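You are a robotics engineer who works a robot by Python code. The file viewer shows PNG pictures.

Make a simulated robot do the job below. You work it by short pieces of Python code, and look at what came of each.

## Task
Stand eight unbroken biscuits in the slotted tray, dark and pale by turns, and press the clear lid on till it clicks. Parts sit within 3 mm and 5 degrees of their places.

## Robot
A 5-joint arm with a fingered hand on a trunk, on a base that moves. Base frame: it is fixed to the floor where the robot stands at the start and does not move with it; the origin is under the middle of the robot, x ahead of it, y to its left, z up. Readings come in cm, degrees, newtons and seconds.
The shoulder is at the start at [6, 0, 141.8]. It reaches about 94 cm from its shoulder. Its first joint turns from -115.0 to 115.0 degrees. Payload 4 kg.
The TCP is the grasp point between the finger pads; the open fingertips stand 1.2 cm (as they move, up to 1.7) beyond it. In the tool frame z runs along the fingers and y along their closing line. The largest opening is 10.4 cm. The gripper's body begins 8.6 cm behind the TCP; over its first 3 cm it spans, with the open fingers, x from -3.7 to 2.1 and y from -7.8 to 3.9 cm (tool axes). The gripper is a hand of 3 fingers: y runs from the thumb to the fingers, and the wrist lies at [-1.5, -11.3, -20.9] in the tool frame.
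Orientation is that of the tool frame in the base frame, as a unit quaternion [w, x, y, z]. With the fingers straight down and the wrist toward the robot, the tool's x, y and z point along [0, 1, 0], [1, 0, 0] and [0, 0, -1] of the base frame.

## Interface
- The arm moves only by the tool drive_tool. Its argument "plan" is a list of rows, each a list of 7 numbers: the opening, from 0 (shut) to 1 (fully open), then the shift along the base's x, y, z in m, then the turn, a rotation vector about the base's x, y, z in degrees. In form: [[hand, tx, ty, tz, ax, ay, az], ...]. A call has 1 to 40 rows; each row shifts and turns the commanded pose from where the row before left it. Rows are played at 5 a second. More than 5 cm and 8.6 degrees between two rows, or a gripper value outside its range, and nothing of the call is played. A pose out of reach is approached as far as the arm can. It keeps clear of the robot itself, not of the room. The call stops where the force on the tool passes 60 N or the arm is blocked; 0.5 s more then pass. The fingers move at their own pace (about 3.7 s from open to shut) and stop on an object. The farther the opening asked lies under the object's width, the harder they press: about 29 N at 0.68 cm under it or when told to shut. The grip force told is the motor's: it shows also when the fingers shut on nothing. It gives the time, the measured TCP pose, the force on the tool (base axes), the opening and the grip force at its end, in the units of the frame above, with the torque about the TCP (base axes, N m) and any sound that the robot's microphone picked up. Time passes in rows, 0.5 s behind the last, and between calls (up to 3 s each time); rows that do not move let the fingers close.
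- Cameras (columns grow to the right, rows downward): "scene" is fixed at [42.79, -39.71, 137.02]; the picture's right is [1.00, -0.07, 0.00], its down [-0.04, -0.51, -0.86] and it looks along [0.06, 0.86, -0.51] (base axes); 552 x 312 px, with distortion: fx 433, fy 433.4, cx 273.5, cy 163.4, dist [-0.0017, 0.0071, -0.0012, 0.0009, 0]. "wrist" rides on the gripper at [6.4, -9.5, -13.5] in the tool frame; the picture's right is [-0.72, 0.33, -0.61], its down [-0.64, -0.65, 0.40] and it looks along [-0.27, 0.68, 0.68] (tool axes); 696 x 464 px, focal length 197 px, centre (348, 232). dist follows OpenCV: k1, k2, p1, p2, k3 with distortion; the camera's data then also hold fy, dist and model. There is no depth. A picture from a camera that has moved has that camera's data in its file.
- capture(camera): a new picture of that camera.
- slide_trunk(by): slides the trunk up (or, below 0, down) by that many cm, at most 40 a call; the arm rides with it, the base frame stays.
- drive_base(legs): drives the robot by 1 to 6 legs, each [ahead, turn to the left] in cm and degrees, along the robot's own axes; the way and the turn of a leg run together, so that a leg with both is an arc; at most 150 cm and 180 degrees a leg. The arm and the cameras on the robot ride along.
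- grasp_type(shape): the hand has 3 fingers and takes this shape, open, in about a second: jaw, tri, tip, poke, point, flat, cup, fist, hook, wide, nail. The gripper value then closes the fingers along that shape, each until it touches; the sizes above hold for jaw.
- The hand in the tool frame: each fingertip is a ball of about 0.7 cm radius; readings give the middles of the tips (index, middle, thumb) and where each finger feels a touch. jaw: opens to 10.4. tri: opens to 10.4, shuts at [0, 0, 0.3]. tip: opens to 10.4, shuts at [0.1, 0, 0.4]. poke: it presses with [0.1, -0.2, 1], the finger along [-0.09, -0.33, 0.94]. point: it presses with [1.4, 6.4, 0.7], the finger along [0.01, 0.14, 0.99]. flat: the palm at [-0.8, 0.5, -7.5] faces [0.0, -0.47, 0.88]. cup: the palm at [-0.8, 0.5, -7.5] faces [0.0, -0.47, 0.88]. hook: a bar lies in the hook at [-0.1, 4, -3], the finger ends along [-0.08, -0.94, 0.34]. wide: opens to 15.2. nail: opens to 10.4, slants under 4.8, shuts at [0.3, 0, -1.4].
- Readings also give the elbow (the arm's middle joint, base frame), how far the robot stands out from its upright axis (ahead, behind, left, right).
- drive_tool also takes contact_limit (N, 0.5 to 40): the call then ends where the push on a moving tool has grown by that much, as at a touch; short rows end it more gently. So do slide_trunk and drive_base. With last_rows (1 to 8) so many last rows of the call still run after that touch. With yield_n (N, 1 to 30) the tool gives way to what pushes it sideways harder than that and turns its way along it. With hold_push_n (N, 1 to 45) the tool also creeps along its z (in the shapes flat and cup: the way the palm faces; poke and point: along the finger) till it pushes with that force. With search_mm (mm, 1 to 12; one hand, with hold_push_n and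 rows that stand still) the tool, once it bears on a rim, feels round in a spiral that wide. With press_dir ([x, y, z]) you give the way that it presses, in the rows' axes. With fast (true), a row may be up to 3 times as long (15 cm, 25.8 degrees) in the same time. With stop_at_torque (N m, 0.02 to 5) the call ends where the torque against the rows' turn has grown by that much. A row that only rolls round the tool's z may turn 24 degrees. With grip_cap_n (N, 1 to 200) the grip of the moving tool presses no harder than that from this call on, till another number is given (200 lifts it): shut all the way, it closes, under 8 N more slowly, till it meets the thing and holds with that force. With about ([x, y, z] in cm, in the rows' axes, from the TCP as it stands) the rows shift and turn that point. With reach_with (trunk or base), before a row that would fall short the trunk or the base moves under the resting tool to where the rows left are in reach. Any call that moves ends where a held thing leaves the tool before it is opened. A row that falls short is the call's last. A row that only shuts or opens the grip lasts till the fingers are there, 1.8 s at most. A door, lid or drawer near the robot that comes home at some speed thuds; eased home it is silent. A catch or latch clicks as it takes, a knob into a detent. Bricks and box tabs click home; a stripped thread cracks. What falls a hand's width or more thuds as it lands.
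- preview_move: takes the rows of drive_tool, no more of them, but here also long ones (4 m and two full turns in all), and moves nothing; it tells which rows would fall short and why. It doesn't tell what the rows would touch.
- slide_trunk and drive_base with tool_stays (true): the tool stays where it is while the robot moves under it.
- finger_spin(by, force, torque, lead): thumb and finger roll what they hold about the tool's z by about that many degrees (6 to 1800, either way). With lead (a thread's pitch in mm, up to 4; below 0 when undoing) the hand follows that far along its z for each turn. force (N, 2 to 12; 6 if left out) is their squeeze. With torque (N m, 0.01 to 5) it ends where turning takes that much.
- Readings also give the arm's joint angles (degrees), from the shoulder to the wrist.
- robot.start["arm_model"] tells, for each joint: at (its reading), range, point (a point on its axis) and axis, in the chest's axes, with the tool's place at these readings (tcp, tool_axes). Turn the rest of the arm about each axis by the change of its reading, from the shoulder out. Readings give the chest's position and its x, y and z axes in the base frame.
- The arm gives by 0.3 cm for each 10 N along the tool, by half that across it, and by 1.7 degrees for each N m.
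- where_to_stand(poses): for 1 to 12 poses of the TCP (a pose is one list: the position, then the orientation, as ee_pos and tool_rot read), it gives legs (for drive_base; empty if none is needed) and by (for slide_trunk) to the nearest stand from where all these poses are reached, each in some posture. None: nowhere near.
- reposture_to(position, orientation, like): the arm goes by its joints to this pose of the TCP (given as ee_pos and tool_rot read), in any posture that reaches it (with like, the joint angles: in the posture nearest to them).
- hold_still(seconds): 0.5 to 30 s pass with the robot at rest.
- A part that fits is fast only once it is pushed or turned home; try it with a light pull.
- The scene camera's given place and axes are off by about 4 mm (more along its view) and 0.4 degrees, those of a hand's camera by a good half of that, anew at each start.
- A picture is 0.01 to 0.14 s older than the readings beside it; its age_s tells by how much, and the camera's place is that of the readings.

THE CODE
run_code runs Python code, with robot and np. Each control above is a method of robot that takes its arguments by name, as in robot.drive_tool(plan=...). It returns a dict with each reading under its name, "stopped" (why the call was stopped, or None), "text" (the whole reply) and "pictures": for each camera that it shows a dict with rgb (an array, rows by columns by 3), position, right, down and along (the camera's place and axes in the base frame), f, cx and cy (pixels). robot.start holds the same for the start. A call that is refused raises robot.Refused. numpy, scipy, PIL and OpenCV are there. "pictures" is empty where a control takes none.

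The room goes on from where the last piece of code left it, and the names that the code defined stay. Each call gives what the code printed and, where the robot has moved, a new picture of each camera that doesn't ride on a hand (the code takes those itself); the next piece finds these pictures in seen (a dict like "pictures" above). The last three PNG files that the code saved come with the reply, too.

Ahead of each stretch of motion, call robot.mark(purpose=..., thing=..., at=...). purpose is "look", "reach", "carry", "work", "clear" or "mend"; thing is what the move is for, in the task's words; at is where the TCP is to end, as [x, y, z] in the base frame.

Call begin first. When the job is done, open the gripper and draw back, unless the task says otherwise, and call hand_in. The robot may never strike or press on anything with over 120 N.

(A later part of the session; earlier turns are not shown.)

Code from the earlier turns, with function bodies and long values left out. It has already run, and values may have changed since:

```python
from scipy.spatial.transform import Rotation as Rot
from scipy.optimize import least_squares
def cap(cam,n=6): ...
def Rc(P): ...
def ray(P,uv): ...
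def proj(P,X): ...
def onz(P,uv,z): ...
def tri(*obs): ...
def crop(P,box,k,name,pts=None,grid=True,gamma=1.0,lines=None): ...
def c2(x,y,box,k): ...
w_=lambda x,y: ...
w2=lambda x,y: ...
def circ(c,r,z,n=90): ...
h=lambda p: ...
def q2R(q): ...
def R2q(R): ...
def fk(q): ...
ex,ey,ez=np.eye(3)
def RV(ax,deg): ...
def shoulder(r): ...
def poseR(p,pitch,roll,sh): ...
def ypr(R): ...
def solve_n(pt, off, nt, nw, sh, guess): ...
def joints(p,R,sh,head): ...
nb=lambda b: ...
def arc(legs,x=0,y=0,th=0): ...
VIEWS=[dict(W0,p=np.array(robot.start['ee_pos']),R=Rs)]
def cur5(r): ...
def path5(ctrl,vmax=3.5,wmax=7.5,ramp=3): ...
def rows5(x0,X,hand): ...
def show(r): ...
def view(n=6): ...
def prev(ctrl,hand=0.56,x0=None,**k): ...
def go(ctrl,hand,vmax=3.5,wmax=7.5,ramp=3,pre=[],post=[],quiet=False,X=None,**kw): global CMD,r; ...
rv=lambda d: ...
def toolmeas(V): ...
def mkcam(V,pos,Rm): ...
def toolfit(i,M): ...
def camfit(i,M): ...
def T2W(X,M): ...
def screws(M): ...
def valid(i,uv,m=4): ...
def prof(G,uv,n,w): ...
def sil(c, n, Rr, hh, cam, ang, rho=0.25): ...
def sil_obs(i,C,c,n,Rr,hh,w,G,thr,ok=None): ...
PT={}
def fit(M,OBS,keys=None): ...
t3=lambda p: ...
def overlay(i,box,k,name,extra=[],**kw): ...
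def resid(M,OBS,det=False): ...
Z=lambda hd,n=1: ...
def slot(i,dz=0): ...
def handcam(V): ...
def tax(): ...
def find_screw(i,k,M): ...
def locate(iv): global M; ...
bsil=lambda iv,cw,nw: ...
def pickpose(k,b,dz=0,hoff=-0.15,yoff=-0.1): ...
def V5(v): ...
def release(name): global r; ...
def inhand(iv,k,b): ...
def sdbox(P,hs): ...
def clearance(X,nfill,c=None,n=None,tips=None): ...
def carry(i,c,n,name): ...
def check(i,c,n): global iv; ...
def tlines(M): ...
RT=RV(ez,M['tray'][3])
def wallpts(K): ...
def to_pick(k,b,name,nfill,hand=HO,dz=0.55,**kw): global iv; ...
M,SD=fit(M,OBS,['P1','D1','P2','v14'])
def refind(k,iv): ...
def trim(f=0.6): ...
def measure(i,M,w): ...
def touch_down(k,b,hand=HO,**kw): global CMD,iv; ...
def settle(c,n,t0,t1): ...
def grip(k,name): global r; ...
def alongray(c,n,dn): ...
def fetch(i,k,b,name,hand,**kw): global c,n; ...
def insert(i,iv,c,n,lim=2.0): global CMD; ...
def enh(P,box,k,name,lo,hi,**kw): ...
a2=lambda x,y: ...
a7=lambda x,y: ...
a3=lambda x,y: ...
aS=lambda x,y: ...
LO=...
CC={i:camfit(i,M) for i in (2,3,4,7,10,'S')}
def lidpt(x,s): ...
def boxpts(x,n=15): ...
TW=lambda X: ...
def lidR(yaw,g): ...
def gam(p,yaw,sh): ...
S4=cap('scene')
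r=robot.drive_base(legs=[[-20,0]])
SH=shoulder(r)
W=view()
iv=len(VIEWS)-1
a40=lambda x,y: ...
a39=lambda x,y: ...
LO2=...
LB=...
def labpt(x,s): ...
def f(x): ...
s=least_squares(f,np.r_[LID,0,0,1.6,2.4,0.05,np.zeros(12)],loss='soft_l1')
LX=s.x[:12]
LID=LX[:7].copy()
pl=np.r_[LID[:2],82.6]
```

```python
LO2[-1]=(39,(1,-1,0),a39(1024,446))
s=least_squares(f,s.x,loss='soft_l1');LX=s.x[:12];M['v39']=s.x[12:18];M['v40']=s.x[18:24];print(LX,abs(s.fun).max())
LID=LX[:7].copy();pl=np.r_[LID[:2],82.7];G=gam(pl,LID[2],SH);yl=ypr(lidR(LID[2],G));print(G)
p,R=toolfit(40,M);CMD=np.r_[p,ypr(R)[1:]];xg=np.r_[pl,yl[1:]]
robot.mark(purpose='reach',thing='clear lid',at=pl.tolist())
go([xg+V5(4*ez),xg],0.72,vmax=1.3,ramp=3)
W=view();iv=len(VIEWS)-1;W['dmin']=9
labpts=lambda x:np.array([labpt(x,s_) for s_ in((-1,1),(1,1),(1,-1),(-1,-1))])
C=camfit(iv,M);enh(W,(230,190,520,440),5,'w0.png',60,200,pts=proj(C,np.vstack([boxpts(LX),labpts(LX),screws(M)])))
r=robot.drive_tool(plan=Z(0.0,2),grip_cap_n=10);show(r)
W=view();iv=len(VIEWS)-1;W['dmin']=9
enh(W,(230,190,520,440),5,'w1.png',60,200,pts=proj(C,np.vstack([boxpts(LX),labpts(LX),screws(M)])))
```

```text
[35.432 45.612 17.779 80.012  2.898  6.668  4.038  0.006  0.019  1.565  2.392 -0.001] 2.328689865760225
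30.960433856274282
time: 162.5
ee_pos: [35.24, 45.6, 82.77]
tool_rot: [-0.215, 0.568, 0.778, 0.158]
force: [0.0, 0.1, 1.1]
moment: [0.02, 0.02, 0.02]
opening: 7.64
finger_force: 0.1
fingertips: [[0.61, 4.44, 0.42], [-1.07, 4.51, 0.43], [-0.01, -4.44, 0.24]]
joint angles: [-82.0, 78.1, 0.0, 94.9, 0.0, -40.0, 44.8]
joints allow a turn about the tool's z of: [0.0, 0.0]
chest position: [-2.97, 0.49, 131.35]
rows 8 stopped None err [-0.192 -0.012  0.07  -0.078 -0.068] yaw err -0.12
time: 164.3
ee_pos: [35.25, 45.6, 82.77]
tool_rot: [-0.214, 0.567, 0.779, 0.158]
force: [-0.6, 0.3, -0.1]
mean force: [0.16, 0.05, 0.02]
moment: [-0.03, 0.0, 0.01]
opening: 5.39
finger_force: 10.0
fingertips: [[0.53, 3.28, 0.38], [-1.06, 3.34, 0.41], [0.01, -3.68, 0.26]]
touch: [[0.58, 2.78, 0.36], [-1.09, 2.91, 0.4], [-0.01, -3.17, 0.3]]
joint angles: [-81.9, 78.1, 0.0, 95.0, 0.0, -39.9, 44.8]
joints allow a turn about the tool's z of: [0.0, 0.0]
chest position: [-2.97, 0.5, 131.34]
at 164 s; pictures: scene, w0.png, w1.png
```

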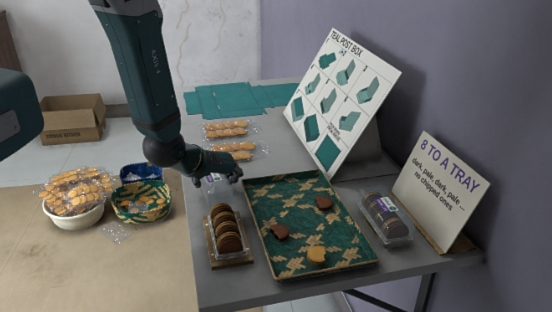

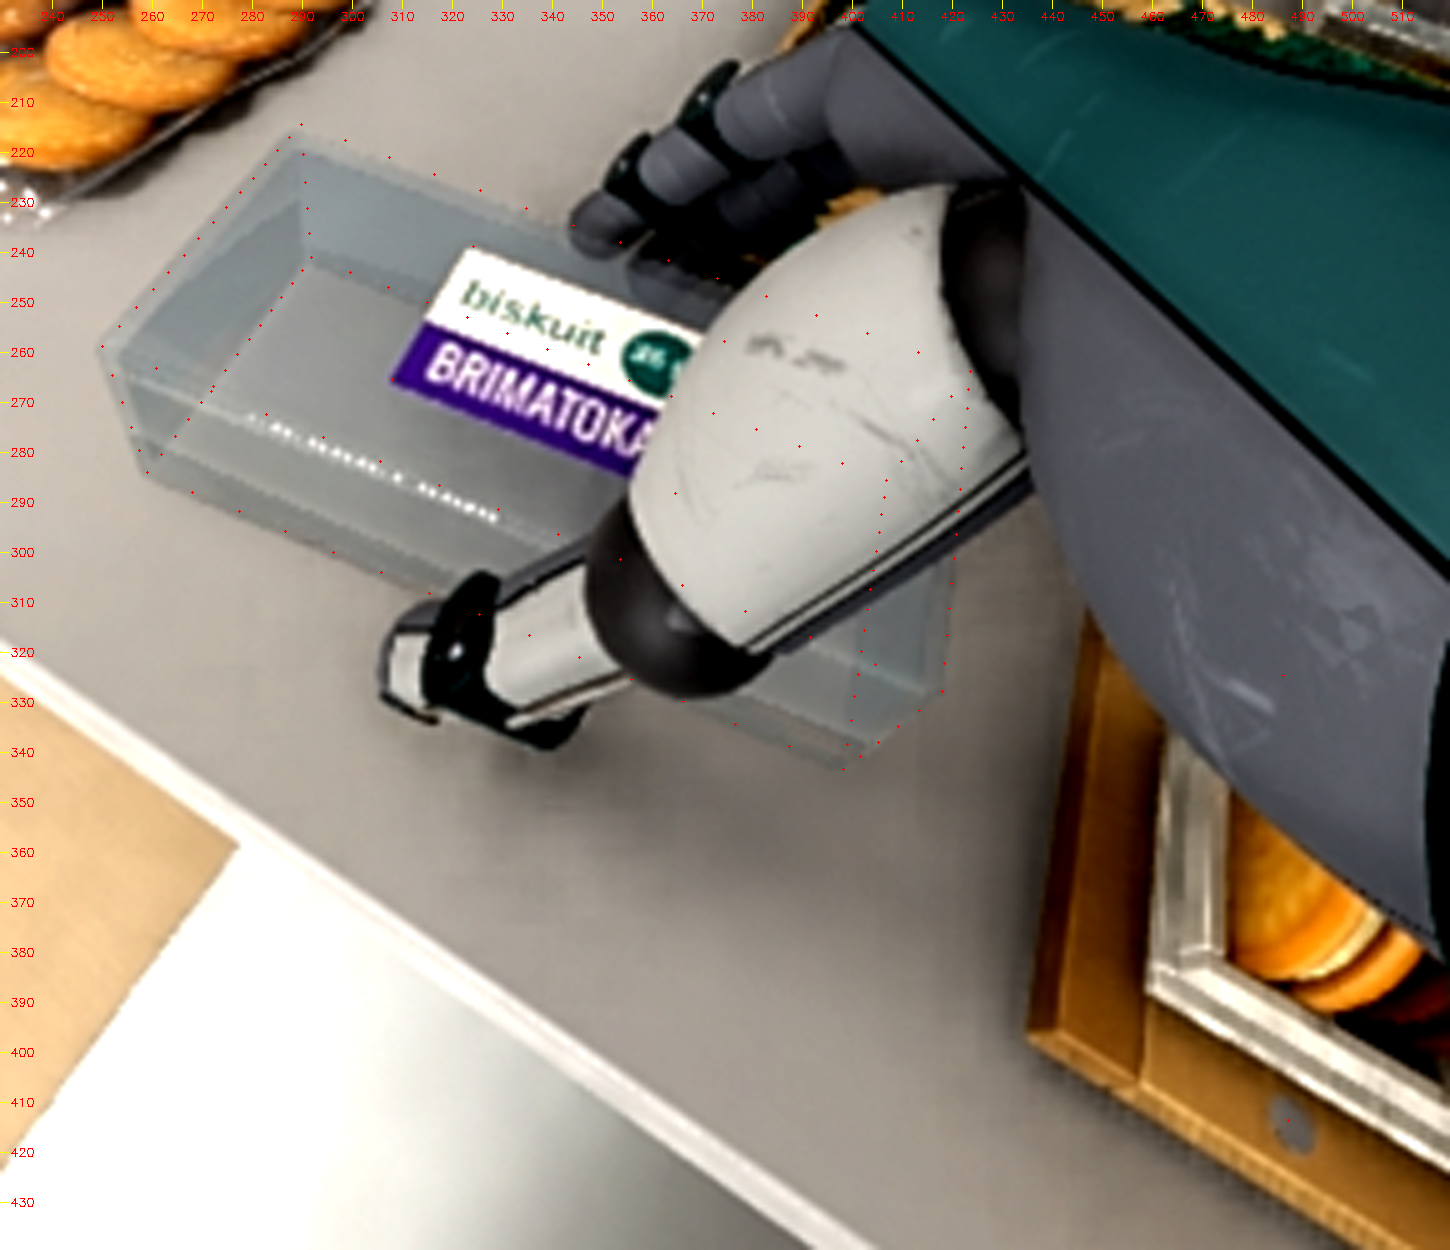

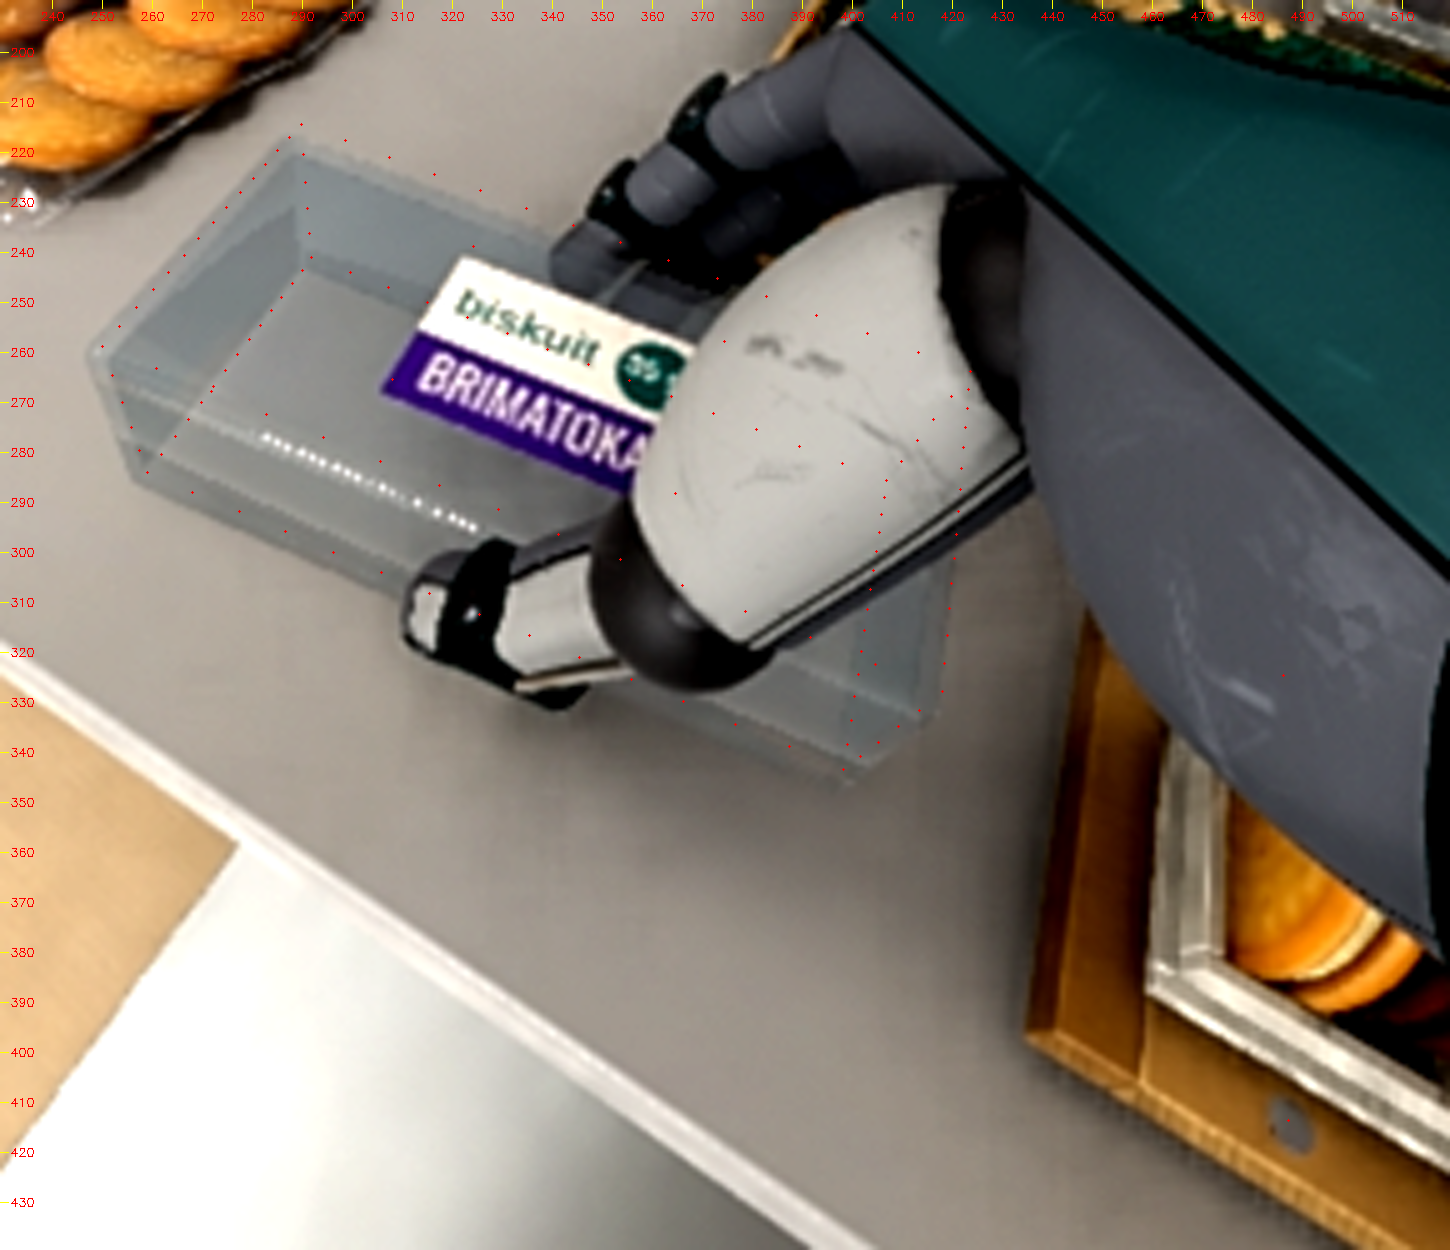

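```python
a42=lambda x,y:c2(x,y,(230,190),5)
LOC=lambda s_:np.array(s_)*LX[4:7];LLAB=lambda s_:np.array([LX[7]+s_[0]*LX[9],LX[8]+s_[1]*LX[10],LX[6]])
def lid_inhand(obs,t0,R0_,st=.15,sr=1.0):
    C=handcam(VIEWS[-1])
    f=lambda x:np.concatenate([(proj(C,t0+R0_@x[:3]+R0_@rv(x[3:])@P)-u)/.5 for P,u in obs]+[x[:3]/st,x[3:]/sr])
    s=least_squares(f,np.zeros(6));print('lid in hand change',s.x,s.fun.round(1));return t0+R0_@s.x[:3],R0_@rv(s.x[3:])
p,R=toolfit(42,M)
ob=[(LOC((1,1,1)),a42(290,131)),(LOC((-1,1,1)),a42(84,352)),(LOC((-1,1,0)),a42(136,482)),(LOC((-1,-1,0)),a42(845,788)),(LOC((-1,-1,1)),a42(937,716)),(LLAB((-1,1)),a42(379,392)),(LLAB((1,1)),a42(463,255))]
tL,RL=lid_inhand(ob,R.T@(lidpt(LX,(0,0,0))-p),R.T@RV(ez,LX[2]),np.array([.4,.2,.08]),np.array([.3,.5,2]));print(tL)
Rt=RT@RL.T;pt_=T2W([0,0,0],M)-Rt@tL;yt=ypr(Rt);SH=shoulder(r);HD=np.array(r['chest axes'][0]);HD[2]=0
d=least_squares(lambda d:[ypr(poseR(pt_,yt[1],yt[2],SH+d[0]*HD))[0]-yt[0]],[7.]).x[0];print('drive',d,pt_,yt)
CMD[:3]=.5*CMD[:3]+.5*p
xe=np.r_[pt_-d*HD+4.0*ez,yt[1:]]
robot.mark(purpose='carry',thing='clear lid',at=(pt_-.5*ez).tolist())
X=path5([CMD,CMD+V5(4*ez),np.r_[CMD[:2]*.85+xe[:2]*.15,xe[2]+.5,xe[3:]],xe],2.0,6,4)
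B_=np.array([LOC((a,b,0)) for a in np.linspace(-1,1,9) for b in np.linspace(-1,1,15)])
cl=[sdbox((x[:3]+(tL+B_@RL.T)@poseR(x[:3],x[3],x[4],SH).T-M['tray'][:3])@RT,[2.9,6.6,2.7]).min() for x in X];print(np.round(cl,1));assert min(cl)>.8
go(None,0.0,X=X)
r=robot.drive_base(legs=[[float(d)+0.1,0]]);print(r['text']);SH=shoulder(r);CMD=cur5(r)
W=view();iv=len(VIEWS)-1;W['dmin']=9;C=camfit(iv,M);p,R=toolfit(iv,M)
BOX0=np.vstack([boxpts(np.r_[0,0,0,0,LX[4:]]),labpts(np.r_[0,0,0,0,LX[4:]])])
enh(W,(230,190,470,400),6,'w1.png',30,230,pts=proj(C,np.vstack([p+(tL+BOX0@RL.T)@R.T,screws(M)])))
print(TW(p+R@tL),np.degrees(Rot.from_matrix(RT.T@R@RL).as_rotvec()))
```

```text
lid in hand change [-0.302  0.017  0.098 -0.247 -0.154 -0.291] [ 0.6 -0.5  0.6  1.7 -0.6  0.2 -2.2  0.6  0.6 -0.7  0.3 -0.6  0.6 -0.4 -0.8  0.1  1.2 -0.8 -0.3 -0.1]
[-1.383 -0.171  2.368]
drive 8.141547081280521 [38.674 27.609 84.864] [44.758 43.135 45.187]
[4.7 4.6 4.5 4.1 3.  1.8 1.4 1.4 1.4 1.4 1.4 1.3 1.4]
time: 167.3
ee_pos: [31.65, 31.7, 88.78]
tool_rot: [-0.206, 0.616, 0.74, 0.173]
force: [0.3, 0.1, -0.3]
moment: [0.01, -0.02, -0.01]
opening: 5.38
finger_force: 9.8
fingertips: [[0.6, 3.17, 0.39], [-1.15, 3.25, 0.38], [0.01, -3.68, 0.26]]
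touch: [[0.67, 2.73, 0.33], [-1.07, 2.7, 0.41], [-0.04, -3.23, 0.23]]
joint angles: [-74.8, 66.9, 0.0, 125.6, 0.0, -59.6, 45.0]
joints allow a turn about the tool's z of: [0.0, 0.0]
chest position: [-2.97, 0.48, 131.34]
rows 13 stopped None err [ 0.032  0.028 -0.084 -0.165 -0.086] yaw err 0.11
time: 168.9
ee_pos: [38.79, 27.51, 88.88]
tool_rot: [-0.206, 0.617, 0.739, 0.173]
force: [0.3, 1.0, -0.4]
moment: [0.0, -0.03, -0.02]
opening: 5.38
finger_force: 9.8
shape: jaw
fingertips: [[0.6, 3.17, 0.39], [-1.15, 3.25, 0.38], [0.06, -3.74, 0.31]]
touch: [[0.58, 2.88, 0.46], [-1.09, 2.74, 0.43], [0.03, -3.2, 0.29]]
joint angles: [-74.8, 66.9, 0.0, 125.6, 0.0, -59.4, 45.1]
elbow: [32.57, 16.02, 141.2]
trunk travel left (down, up): [-82.7, 16.3]
robot x, y, heading: [4.25, -3.72, -29.9]
stands out: [28.6, 28.6, 48.2, 32.6]
chest position: [4.14, -3.58, 131.32]
chest axes: [[0.8653, -0.5012, 0.0006], [0.5012, 0.8653, -0.0002], [-0.0004, 0.0005, 1.0]]
[ 0.144 -0.172  3.969] [ 0.071 -0.119 -0.009]
at 169 s; pictures: scene, w1.png
```

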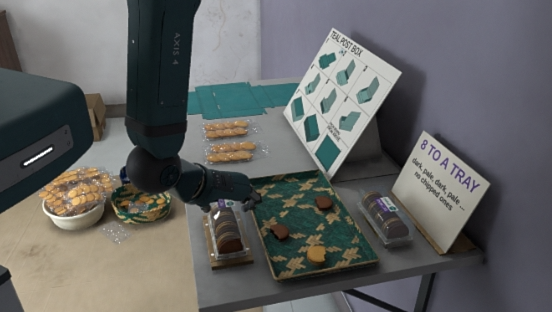

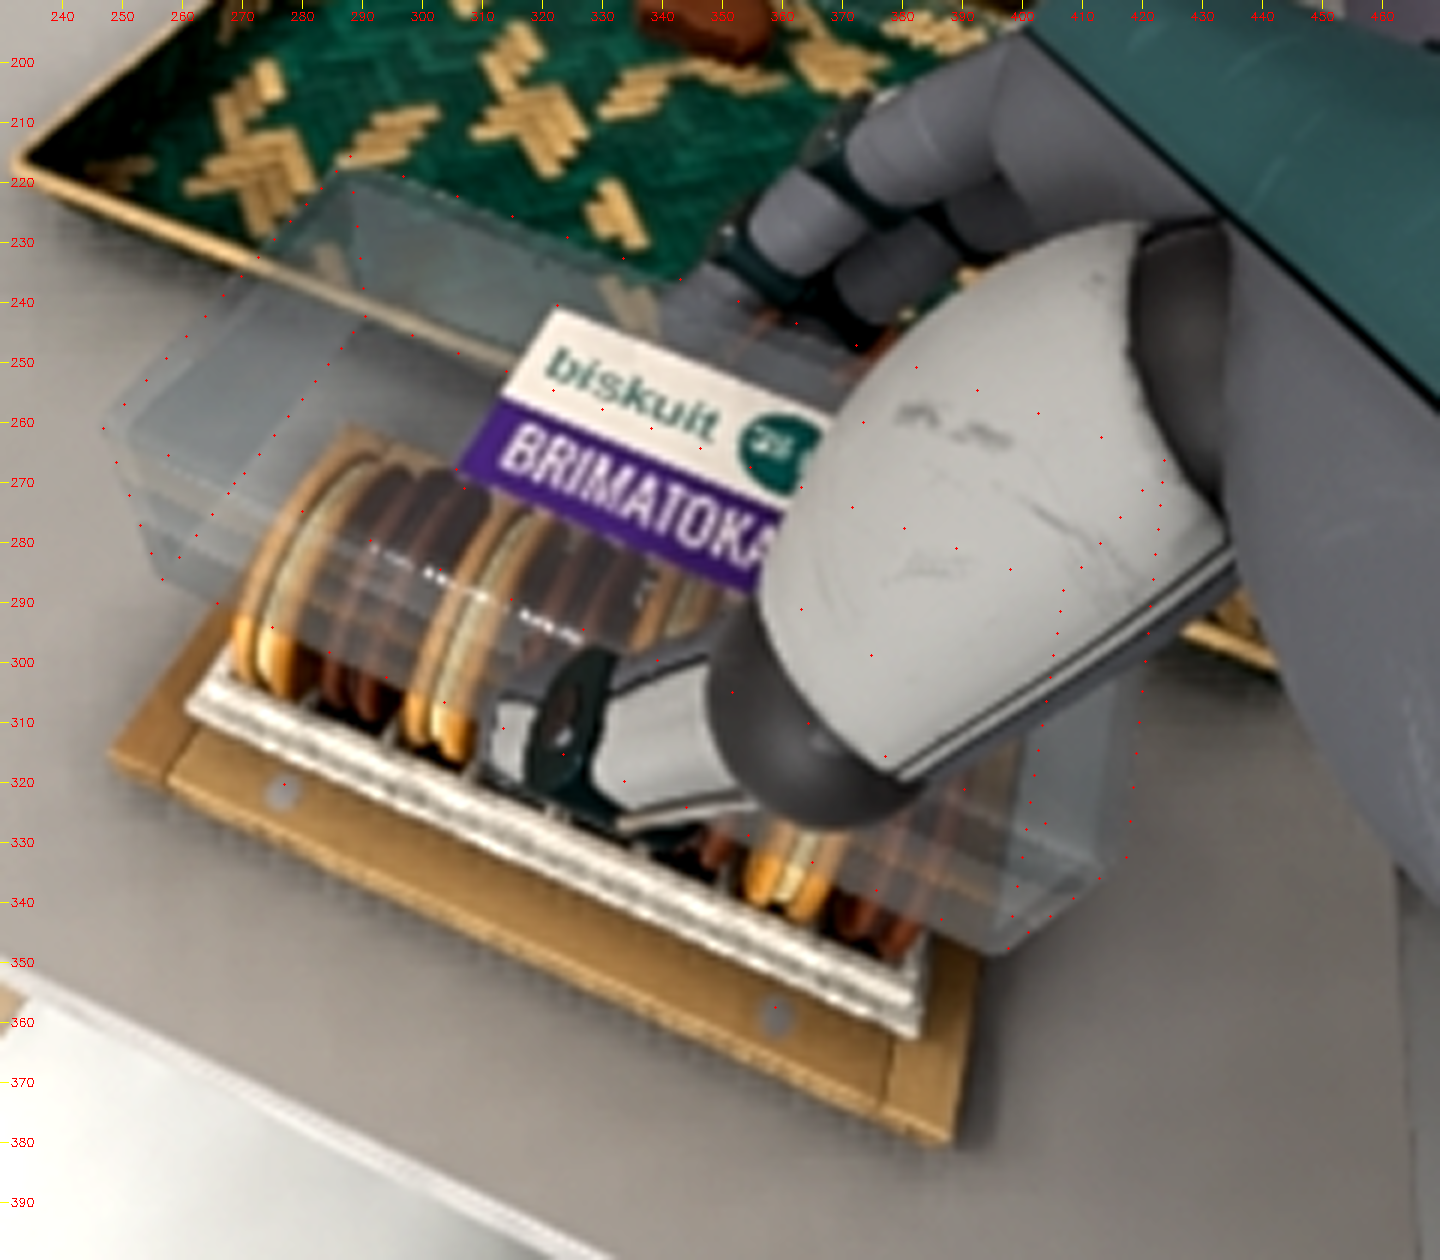

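```python
a43=lambda x,y:c2(x,y,(230,190),6)
ob=[(LOC((-1,1,1)),a43(101,424)),(LOC((-1,1,0)),a43(162,583)),(LOC((-1,-1,0)),a43(1004,958)),(LOC((-1,-1,1)),a43(1121,866)),(LLAB((-1,1)),a43(456,472)),(LLAB((1,1)),a43(557,308))]
tL,RL=lid_inhand(ob,tL,RL,.08,.5)
PT[43]=[('S',1,a43(282,791)),('S',0,a43(776,1016))];M['v43']=np.zeros(6);M,sd=fit(M,{43:[]},['v43']);print(M['v43'],resid(M,{43:[]},True))
p,R=toolfit(43,M);print(TW(p+R@tL),np.degrees(Rot.from_matrix(RT.T@R@RL).as_rotvec()))
ty=tax()[1]
crop(VIEWS[40],(395,325,525,450),8,'w0.png',pts=proj(camfit(40,M),np.vstack([bsil(40,slot(i,.3),ty) for i in(0,2,4)])))
crop(VIEWS[43],(250,250,410,380),8,'w1.png',pts=proj(camfit(43,M),np.vstack([bsil(43,slot(i,.3),ty) for i in(0,2,7)])),gamma=.7)
CS=camfit('S',M);crop(S4,(195,190,260,270),12,'s.png',pts=proj(CS,np.vstack([bsil('S',slot(i,.3),ty) for i in(0,7)])),gamma=.7)
```

```text
lid in hand change [-0.061 -0.004 -0.037 -0.009  0.224 -0.496] [ 0.4  1.1 -0.5 -1.1 -0.  -0.5  0.5  0.  -0.6 -0.2  0.2  0.1 -0.8 -0.  -0.5 -0.   0.4 -1. ]
[ 0.095  0.055 -0.002  0.016 -0.022  0.004] {(43, 'S'): (4, 0.12)}
[ 0.19  -0.136  3.932] [ 0.074  0.08  -0.501]
at 169 s; pictures: w0.png, w1.png, s.png
```

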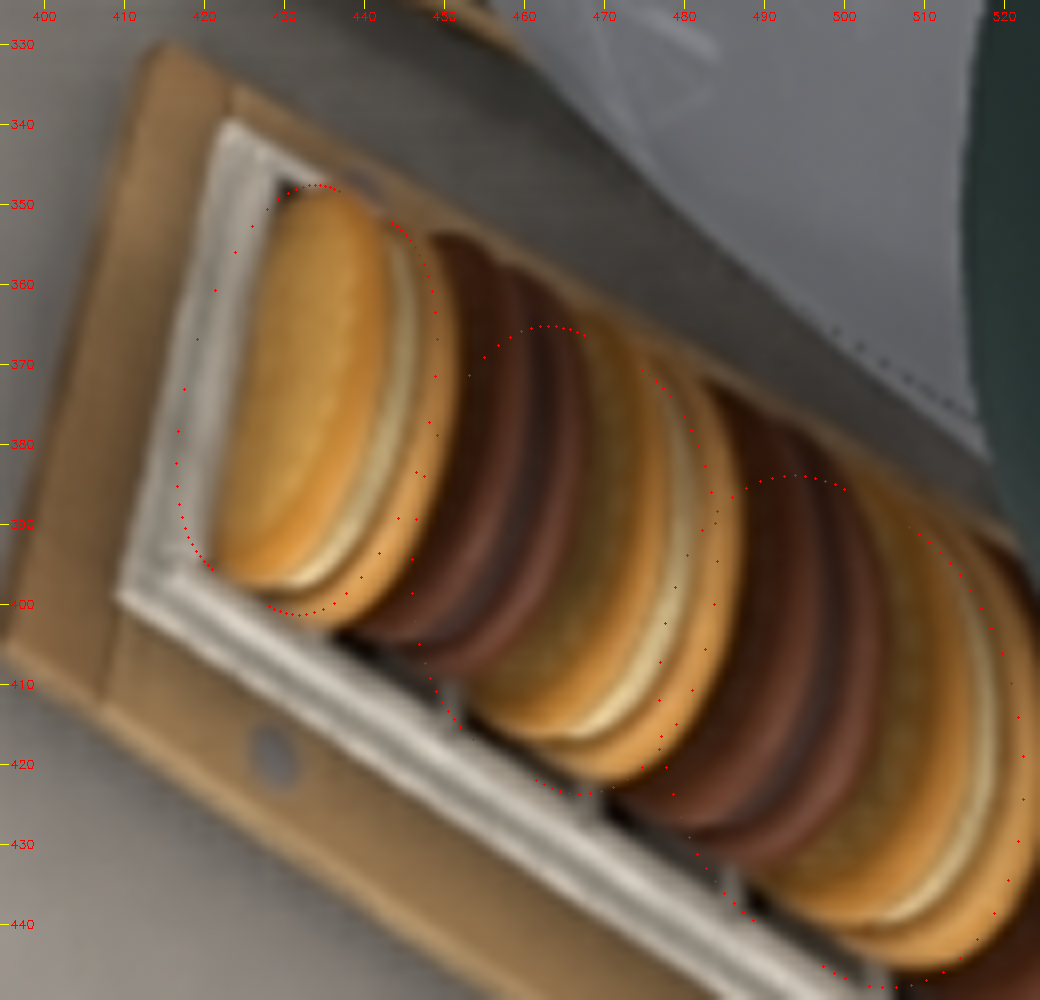

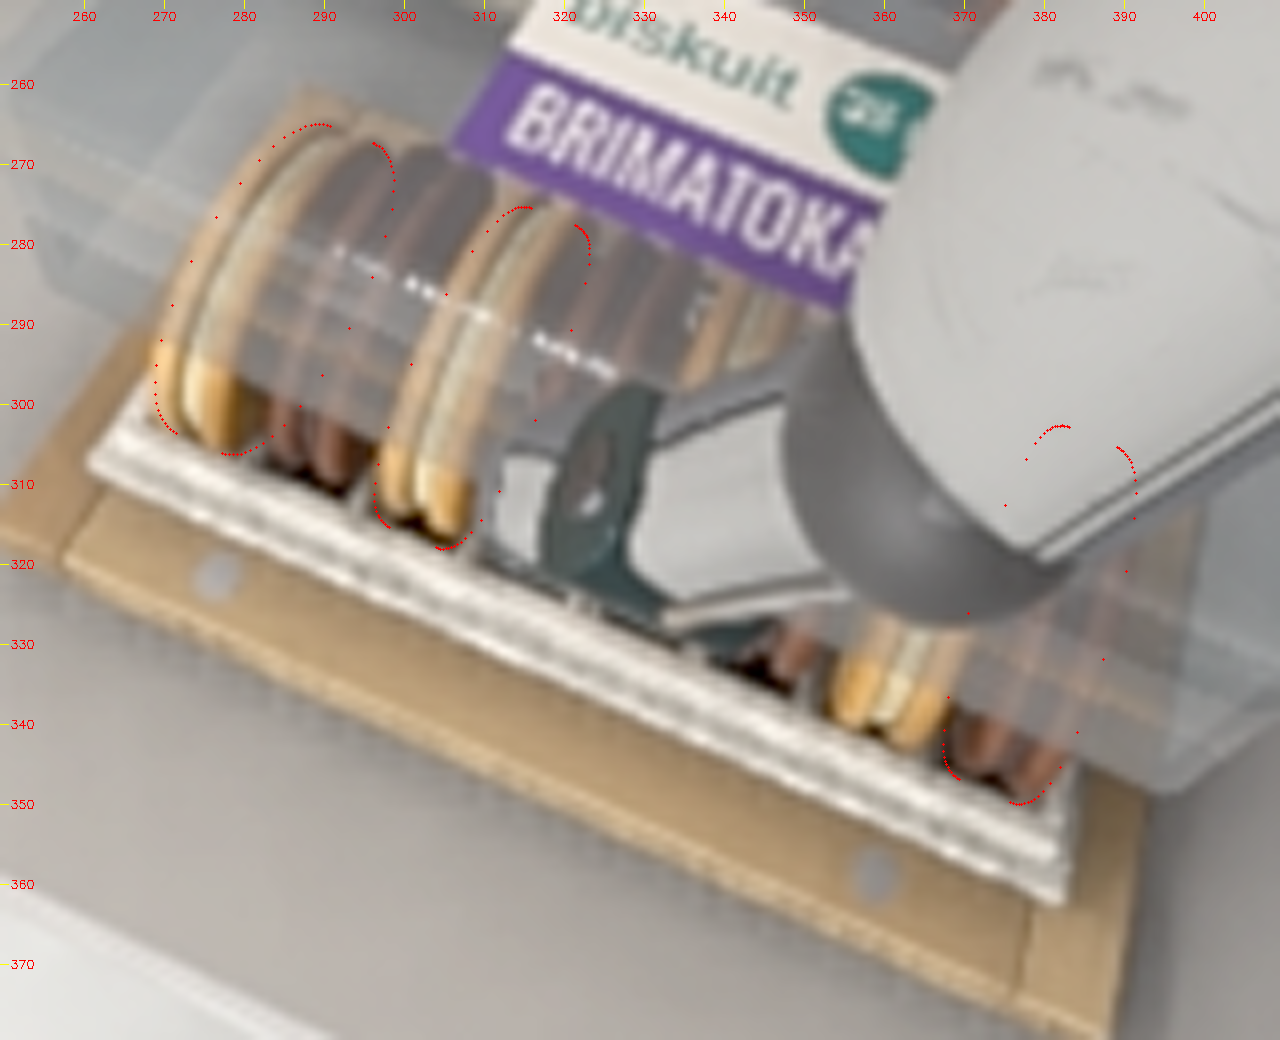

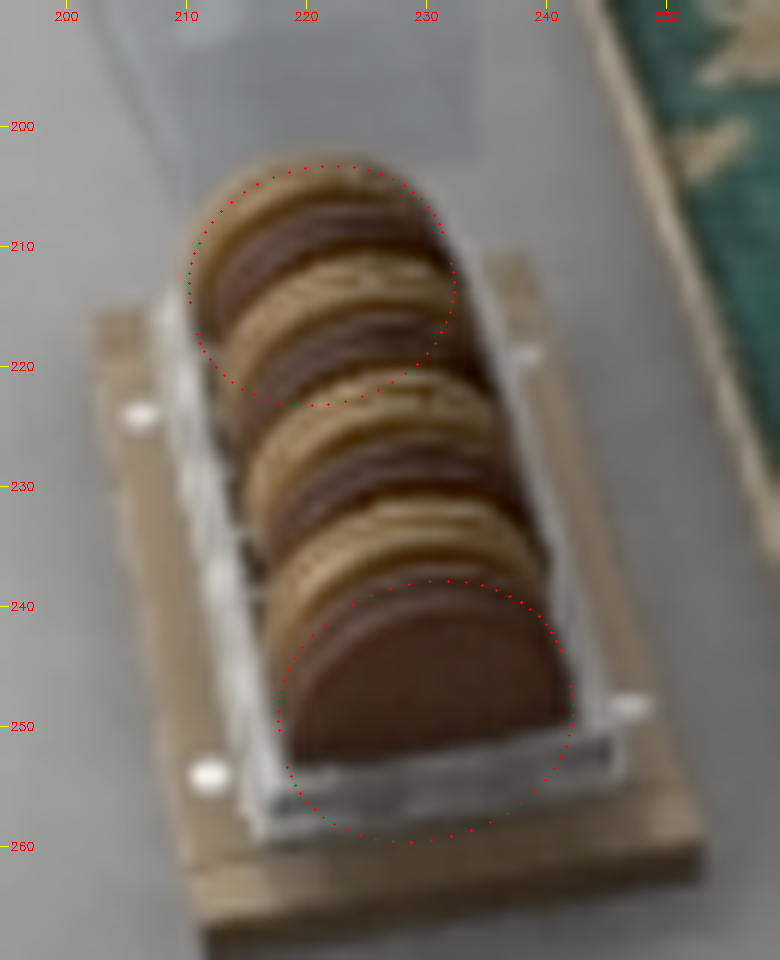

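```python
def lidpose(z,dx=0,dy=0):
    def f(x):
        R=poseR(x[:3],x[3],x[4],SH);return np.r_[10*(TW(x[:3]+R@tL)-[dx,dy,z]),Rot.from_matrix(RT.T@R@RL).as_rotvec()*[6.7,4,6.7]]
    return least_squares(f,CMD).x
SH=shoulder(r)+[0.1,0,0];print(ypr(R),ypr(poseR(p,*ypr(R)[1:],SH)))
CMD=np.r_[p,ypr(R)[1:]]
X=np.array([lidpose(z) for z in (3.75,3.45,3.1,2.75,2.4,2.0,1.6,1.2,.85,.6,.45)])
go(None,0.0,X=X,contact_limit=2.5);SH=shoulder(r)
def lidview(name='w1.png'):
    global iv,M
    W=view();iv=len(VIEWS)-1;W['dmin']=9;M['v%d'%iv]=np.zeros(6)
    PT[iv]=[('S',k,q) for k in(0,1) for q in [find_screw(iv,k,M)] if q is not None];M,sd=fit(M,{iv:[]},['v%d'%iv]);print(PT[iv],M['v%d'%iv])
    C=camfit(iv,M);p,R=toolfit(iv,M)
    enh(W,(230,200,440,380),7,name,30,240,pts=proj(C,np.vstack([p+(tL+BOX0@RL.T)@R.T,screws(M)])))
    print('lid',TW(p+R@tL),np.degrees(Rot.from_matrix(RT.T@R@RL).as_rotvec()))
lidview()
S5=cap('scene');p,R=toolfit(iv,M);crop(S5,(190,185,270,275),11,'s.png',gamma=.7,pts=proj(CS,p+(tL+BOX0@RL.T)@R.T))
```

```text
[44.739 42.97  45.168] [44.595 42.97  45.168]
time: 171.4
ee_pos: [38.79, 27.58, 85.38]
tool_rot: [-0.205, 0.615, 0.741, 0.173]
force: [0.5, -0.4, -0.7]
moment: [-0.03, 0.01, -0.01]
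opening: 5.38
finger_force: 9.6
fingertips: [[0.6, 3.17, 0.39], [-1.15, 3.25, 0.38], [0.06, -3.74, 0.31]]
touch: [[0.54, 2.81, 0.39], [-1.08, 2.71, 0.41], [-0.01, -3.13, 0.35]]
joint angles: [-75.0, 73.0, 0.0, 121.0, 0.0, -61.0, 45.0]
joints allow a turn about the tool's z of: [0.0, 0.0]
chest position: [4.33, -3.47, 131.46]
rows 11 stopped None err [ 0.076 -0.045  0.027  0.06   0.101] yaw err -0.03
[('S', 0, array([367.638, 349.121])), ('S', 1, array([274.578, 306.918]))] [-0.012  0.11   0.006  0.019  0.004 -0.   ]
lid [ 0.032 -0.024  0.461] [-0.081  0.038 -0.119]
at 171 s; pictures: scene, w1.png, s.png
```

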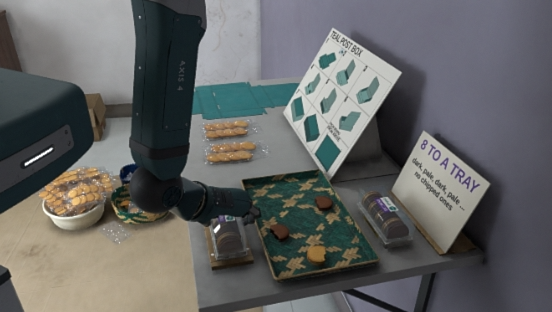

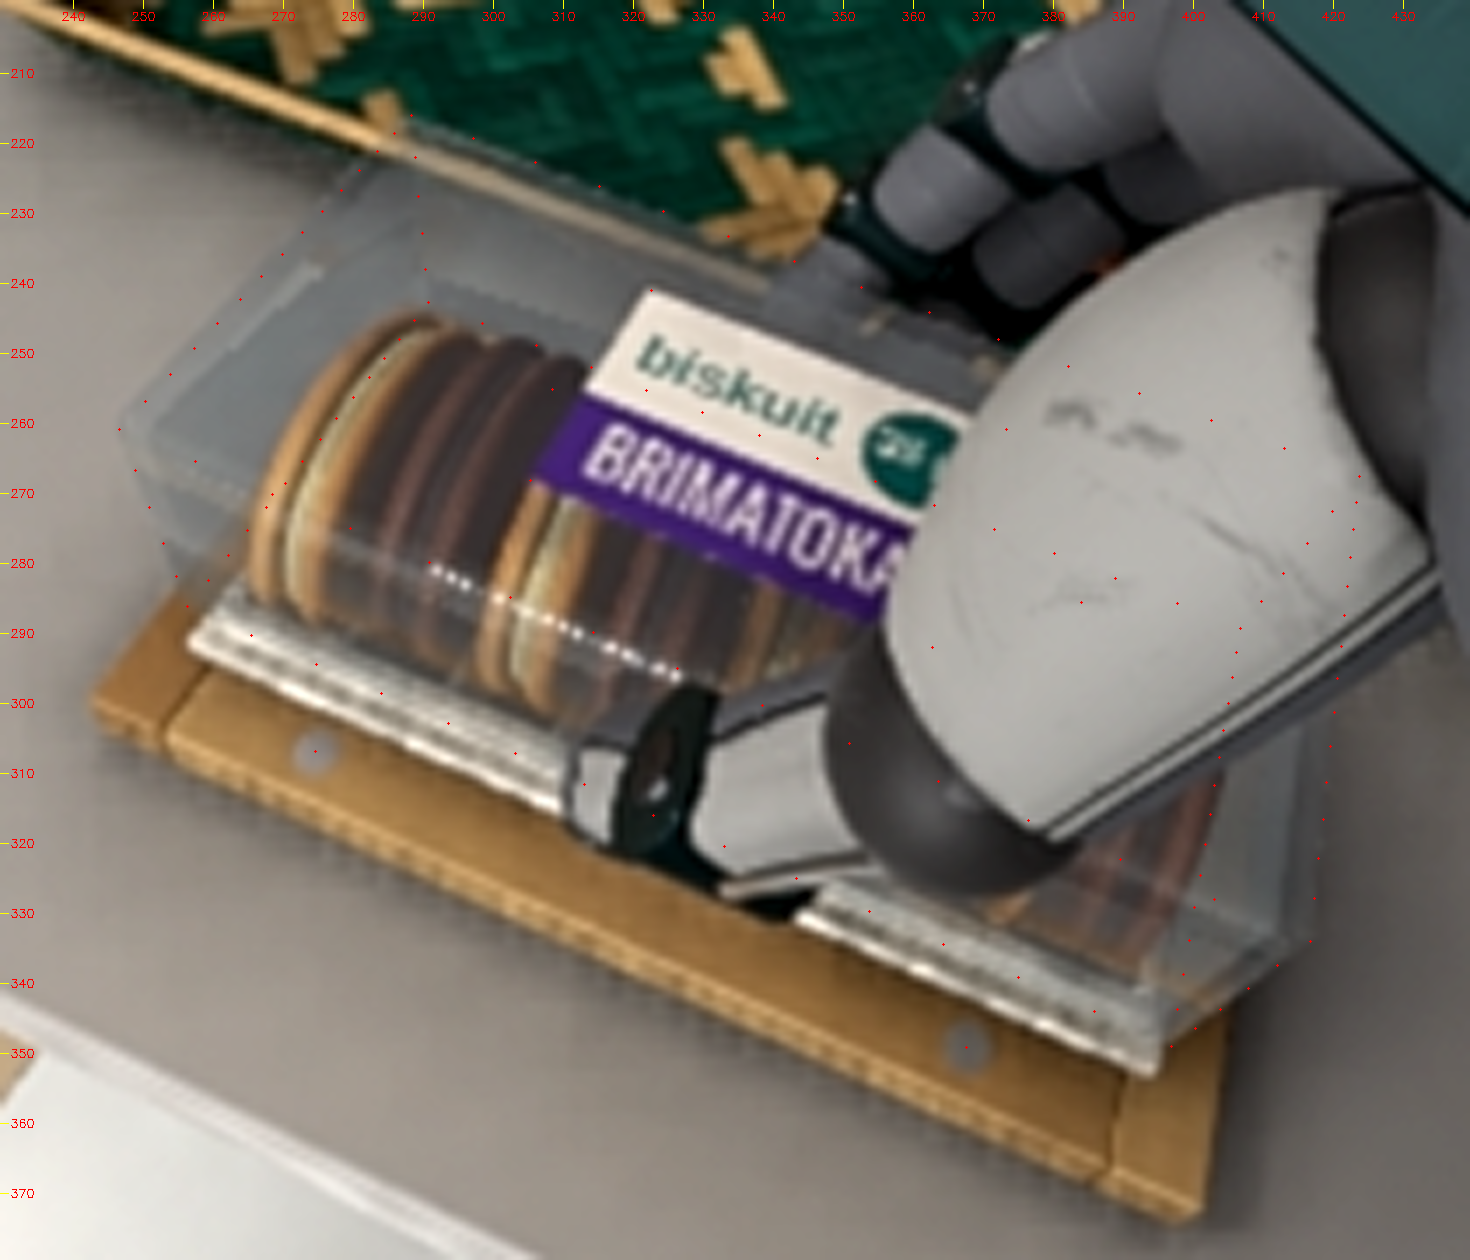

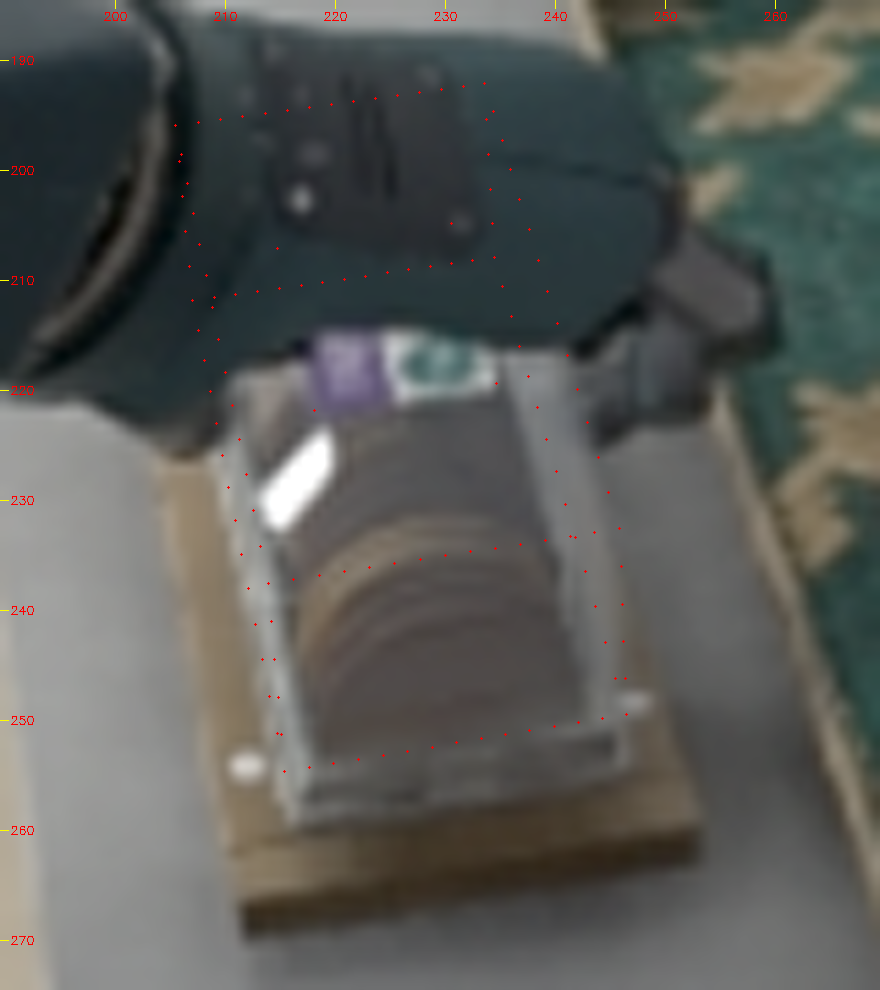

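```python
X=np.array([CMD+V5(-z*ez) for z in np.r_[0.15,0.3,np.arange(0.42,1.65,0.11)]])
robot.mark(purpose='work',thing='clear lid',at=(CMD[:3]-1.05*ez).tolist())
go(None,0.0,X=X,contact_limit=12);lidview()
S5=cap('scene');p,R=toolfit(iv,M);crop(S5,(190,185,270,275),11,'s.png',gamma=.7)
```

```text
time: 174.8
ee_pos: [38.73, 27.65, 84.36]
tool_rot: [-0.206, 0.616, 0.741, 0.173]
force: [-0.5, -1.7, 1.1]
moment: [-0.04, 0.05, -0.03]
opening: 5.38
finger_force: 10.1
fingertips: [[0.6, 3.17, 0.39], [-1.15, 3.25, 0.38], [-0.04, -3.81, 0.33]]
touch: [[0.59, 2.7, 0.37], [-1.09, 2.69, 0.44], [0.06, -3.19, 0.29]]
joint angles: [-75.1, 74.7, 0.0, 119.5, 0.0, -61.3, 45.2]
joints allow a turn about the tool's z of: [0.0, 0.0]
chest position: [4.3, -3.51, 131.45]
heard: snap
stopped in row 14: the force on the tool changed by as much as was asked; the commanded pose now lies on the row's line, as far along as the tool got
rows 14 stopped stopped in row 14: the force on the tool changed by as much as was asked; the commanded pose now lies on the row's line, as far along as the tool got err [0.016 0.025 0.637 0.101 0.248] yaw err 0.02
[('S', 0, array([370.966, 347.151])), ('S', 1, array([274.054, 303.747]))] [ 0.029  0.085  0.034  0.018 -0.008  0.   ]
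lid [ 0.065  0.058 -0.461] [ 0.134  0.025 -0.208]
at 175 s; pictures: scene, w1.png, s.png
```

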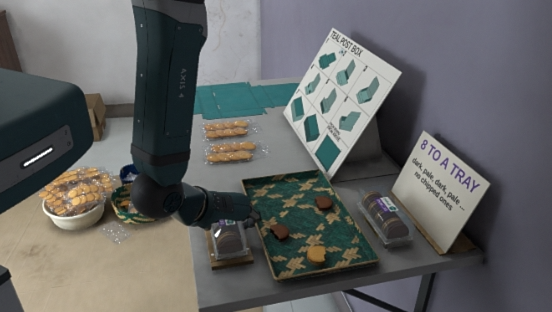

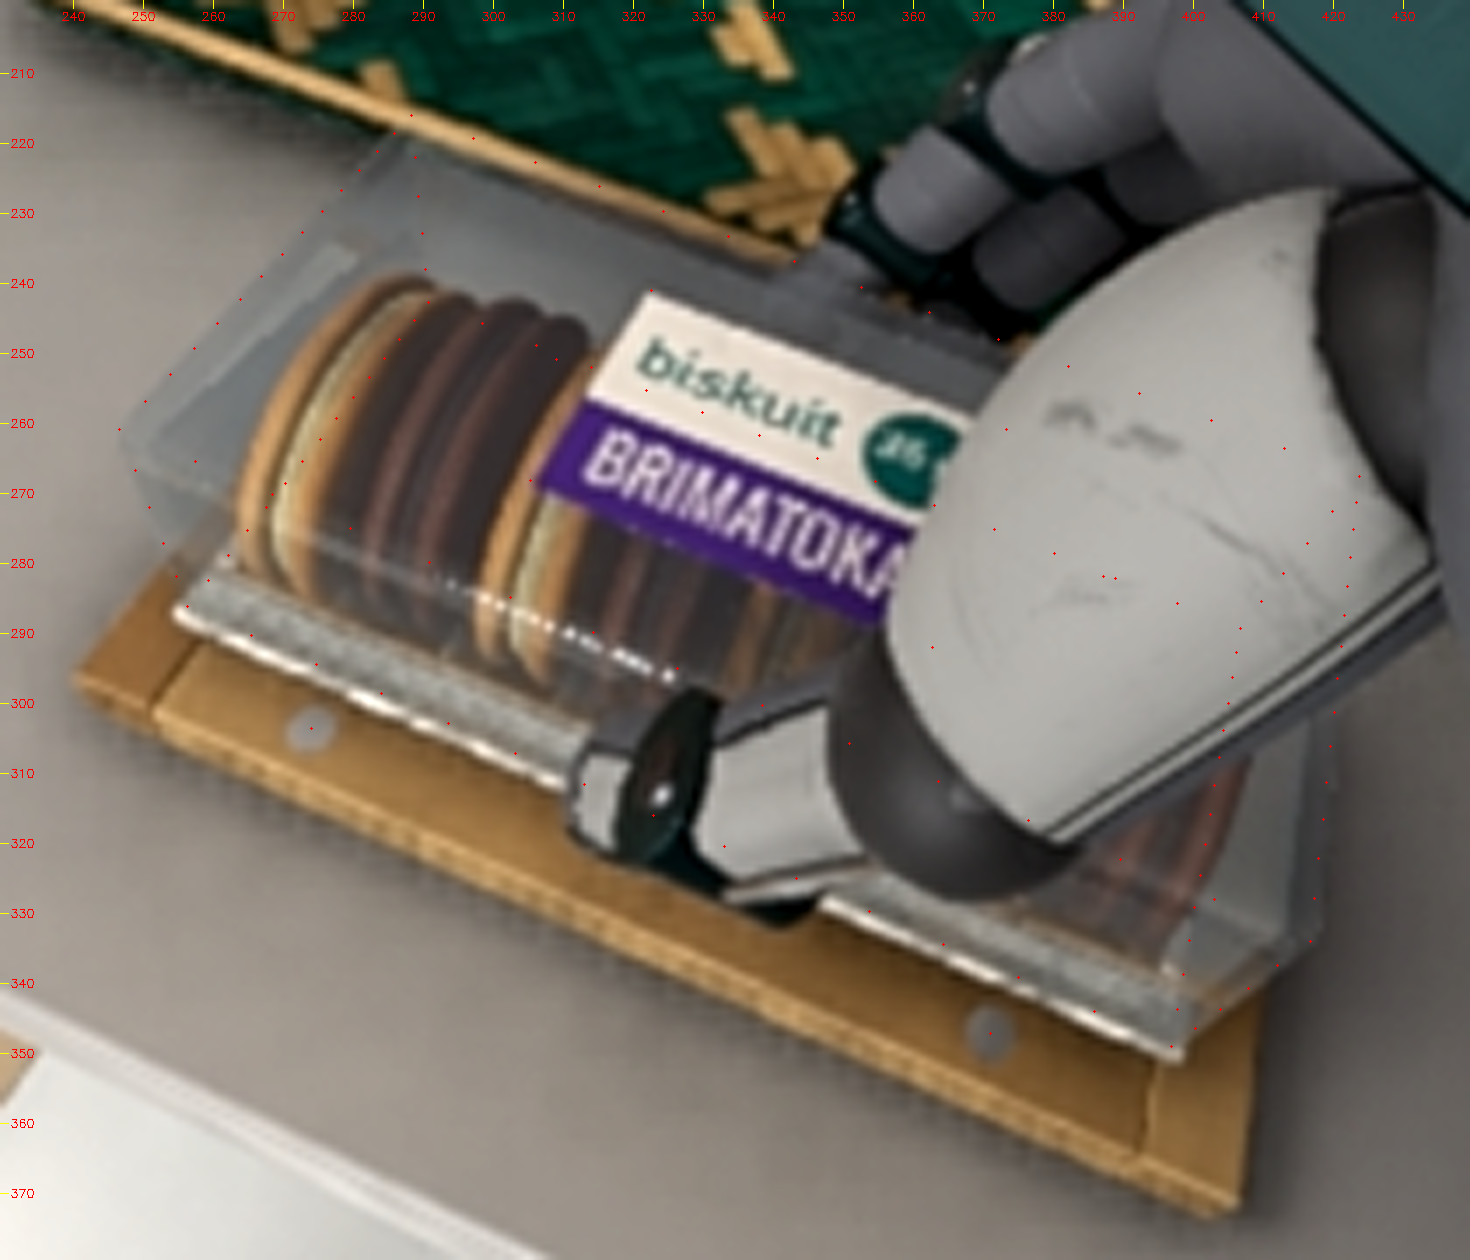

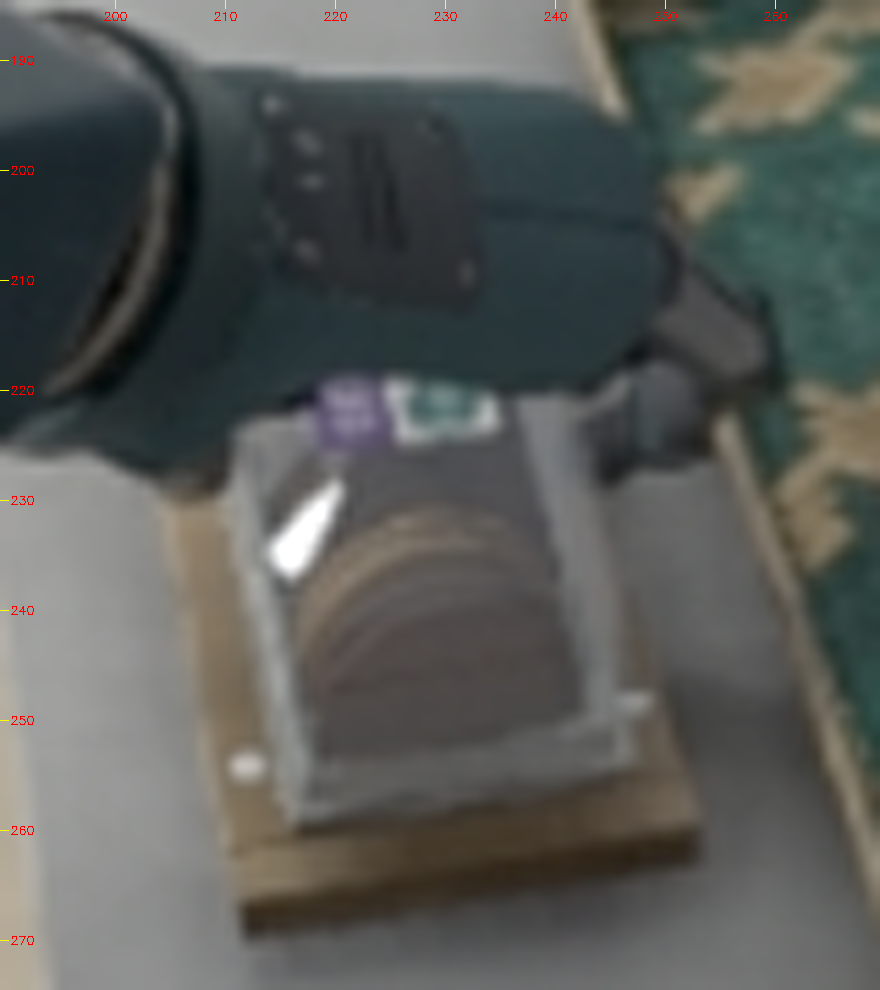

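```python
Wseat=VIEWS[-1];z_seat=CMD[2]
robot.mark(purpose='work',thing='clear lid',at=(CMD[:3]+0.3*ez).tolist())
go(None,0.0,X=np.array([CMD+V5(z*ez) for z in (.07,.14,.21,.28,.35,.42)]),contact_limit=4,post=Z(0.0,2));lidview()
S6=cap('scene');crop(S6,(190,185,270,275),11,'s.png',gamma=.7)
```

```text
time: 176.5
ee_pos: [38.7, 27.69, 84.66]
tool_rot: [-0.206, 0.615, 0.741, 0.173]
force: [-0.6, -0.1, -1.5]
mean force: [-0.19, -0.75, -1.01]
moment: [-0.03, 0.01, -0.01]
opening: 5.38
finger_force: 10.2
fingertips: [[0.49, 3.23, 0.38], [-0.99, 3.24, 0.38], [-0.04, -3.81, 0.33]]
touch: [[0.59, 2.73, 0.36], [-0.97, 2.67, 0.31], [0.03, -3.2, 0.26]]
joint angles: [-75.1, 74.3, 0.0, 119.9, 0.0, -61.4, 45.1]
joints allow a turn about the tool's z of: [0.0, 0.0]
chest position: [4.32, -3.47, 131.46]
rows 8 stopped None err [-0.03   0.04  -0.12  -0.031  0.004] yaw err 0.11
[('S', 0, array([370.369, 347.541])), ('S', 1, array([274.391, 304.47 ]))] [ 0.022  0.065  0.03   0.018 -0.006 -0.005]
lid [ 0.046  0.054 -0.254] [ 0.147  0.014 -0.125]
at 177 s; pictures: scene, w1.png, s.png
```

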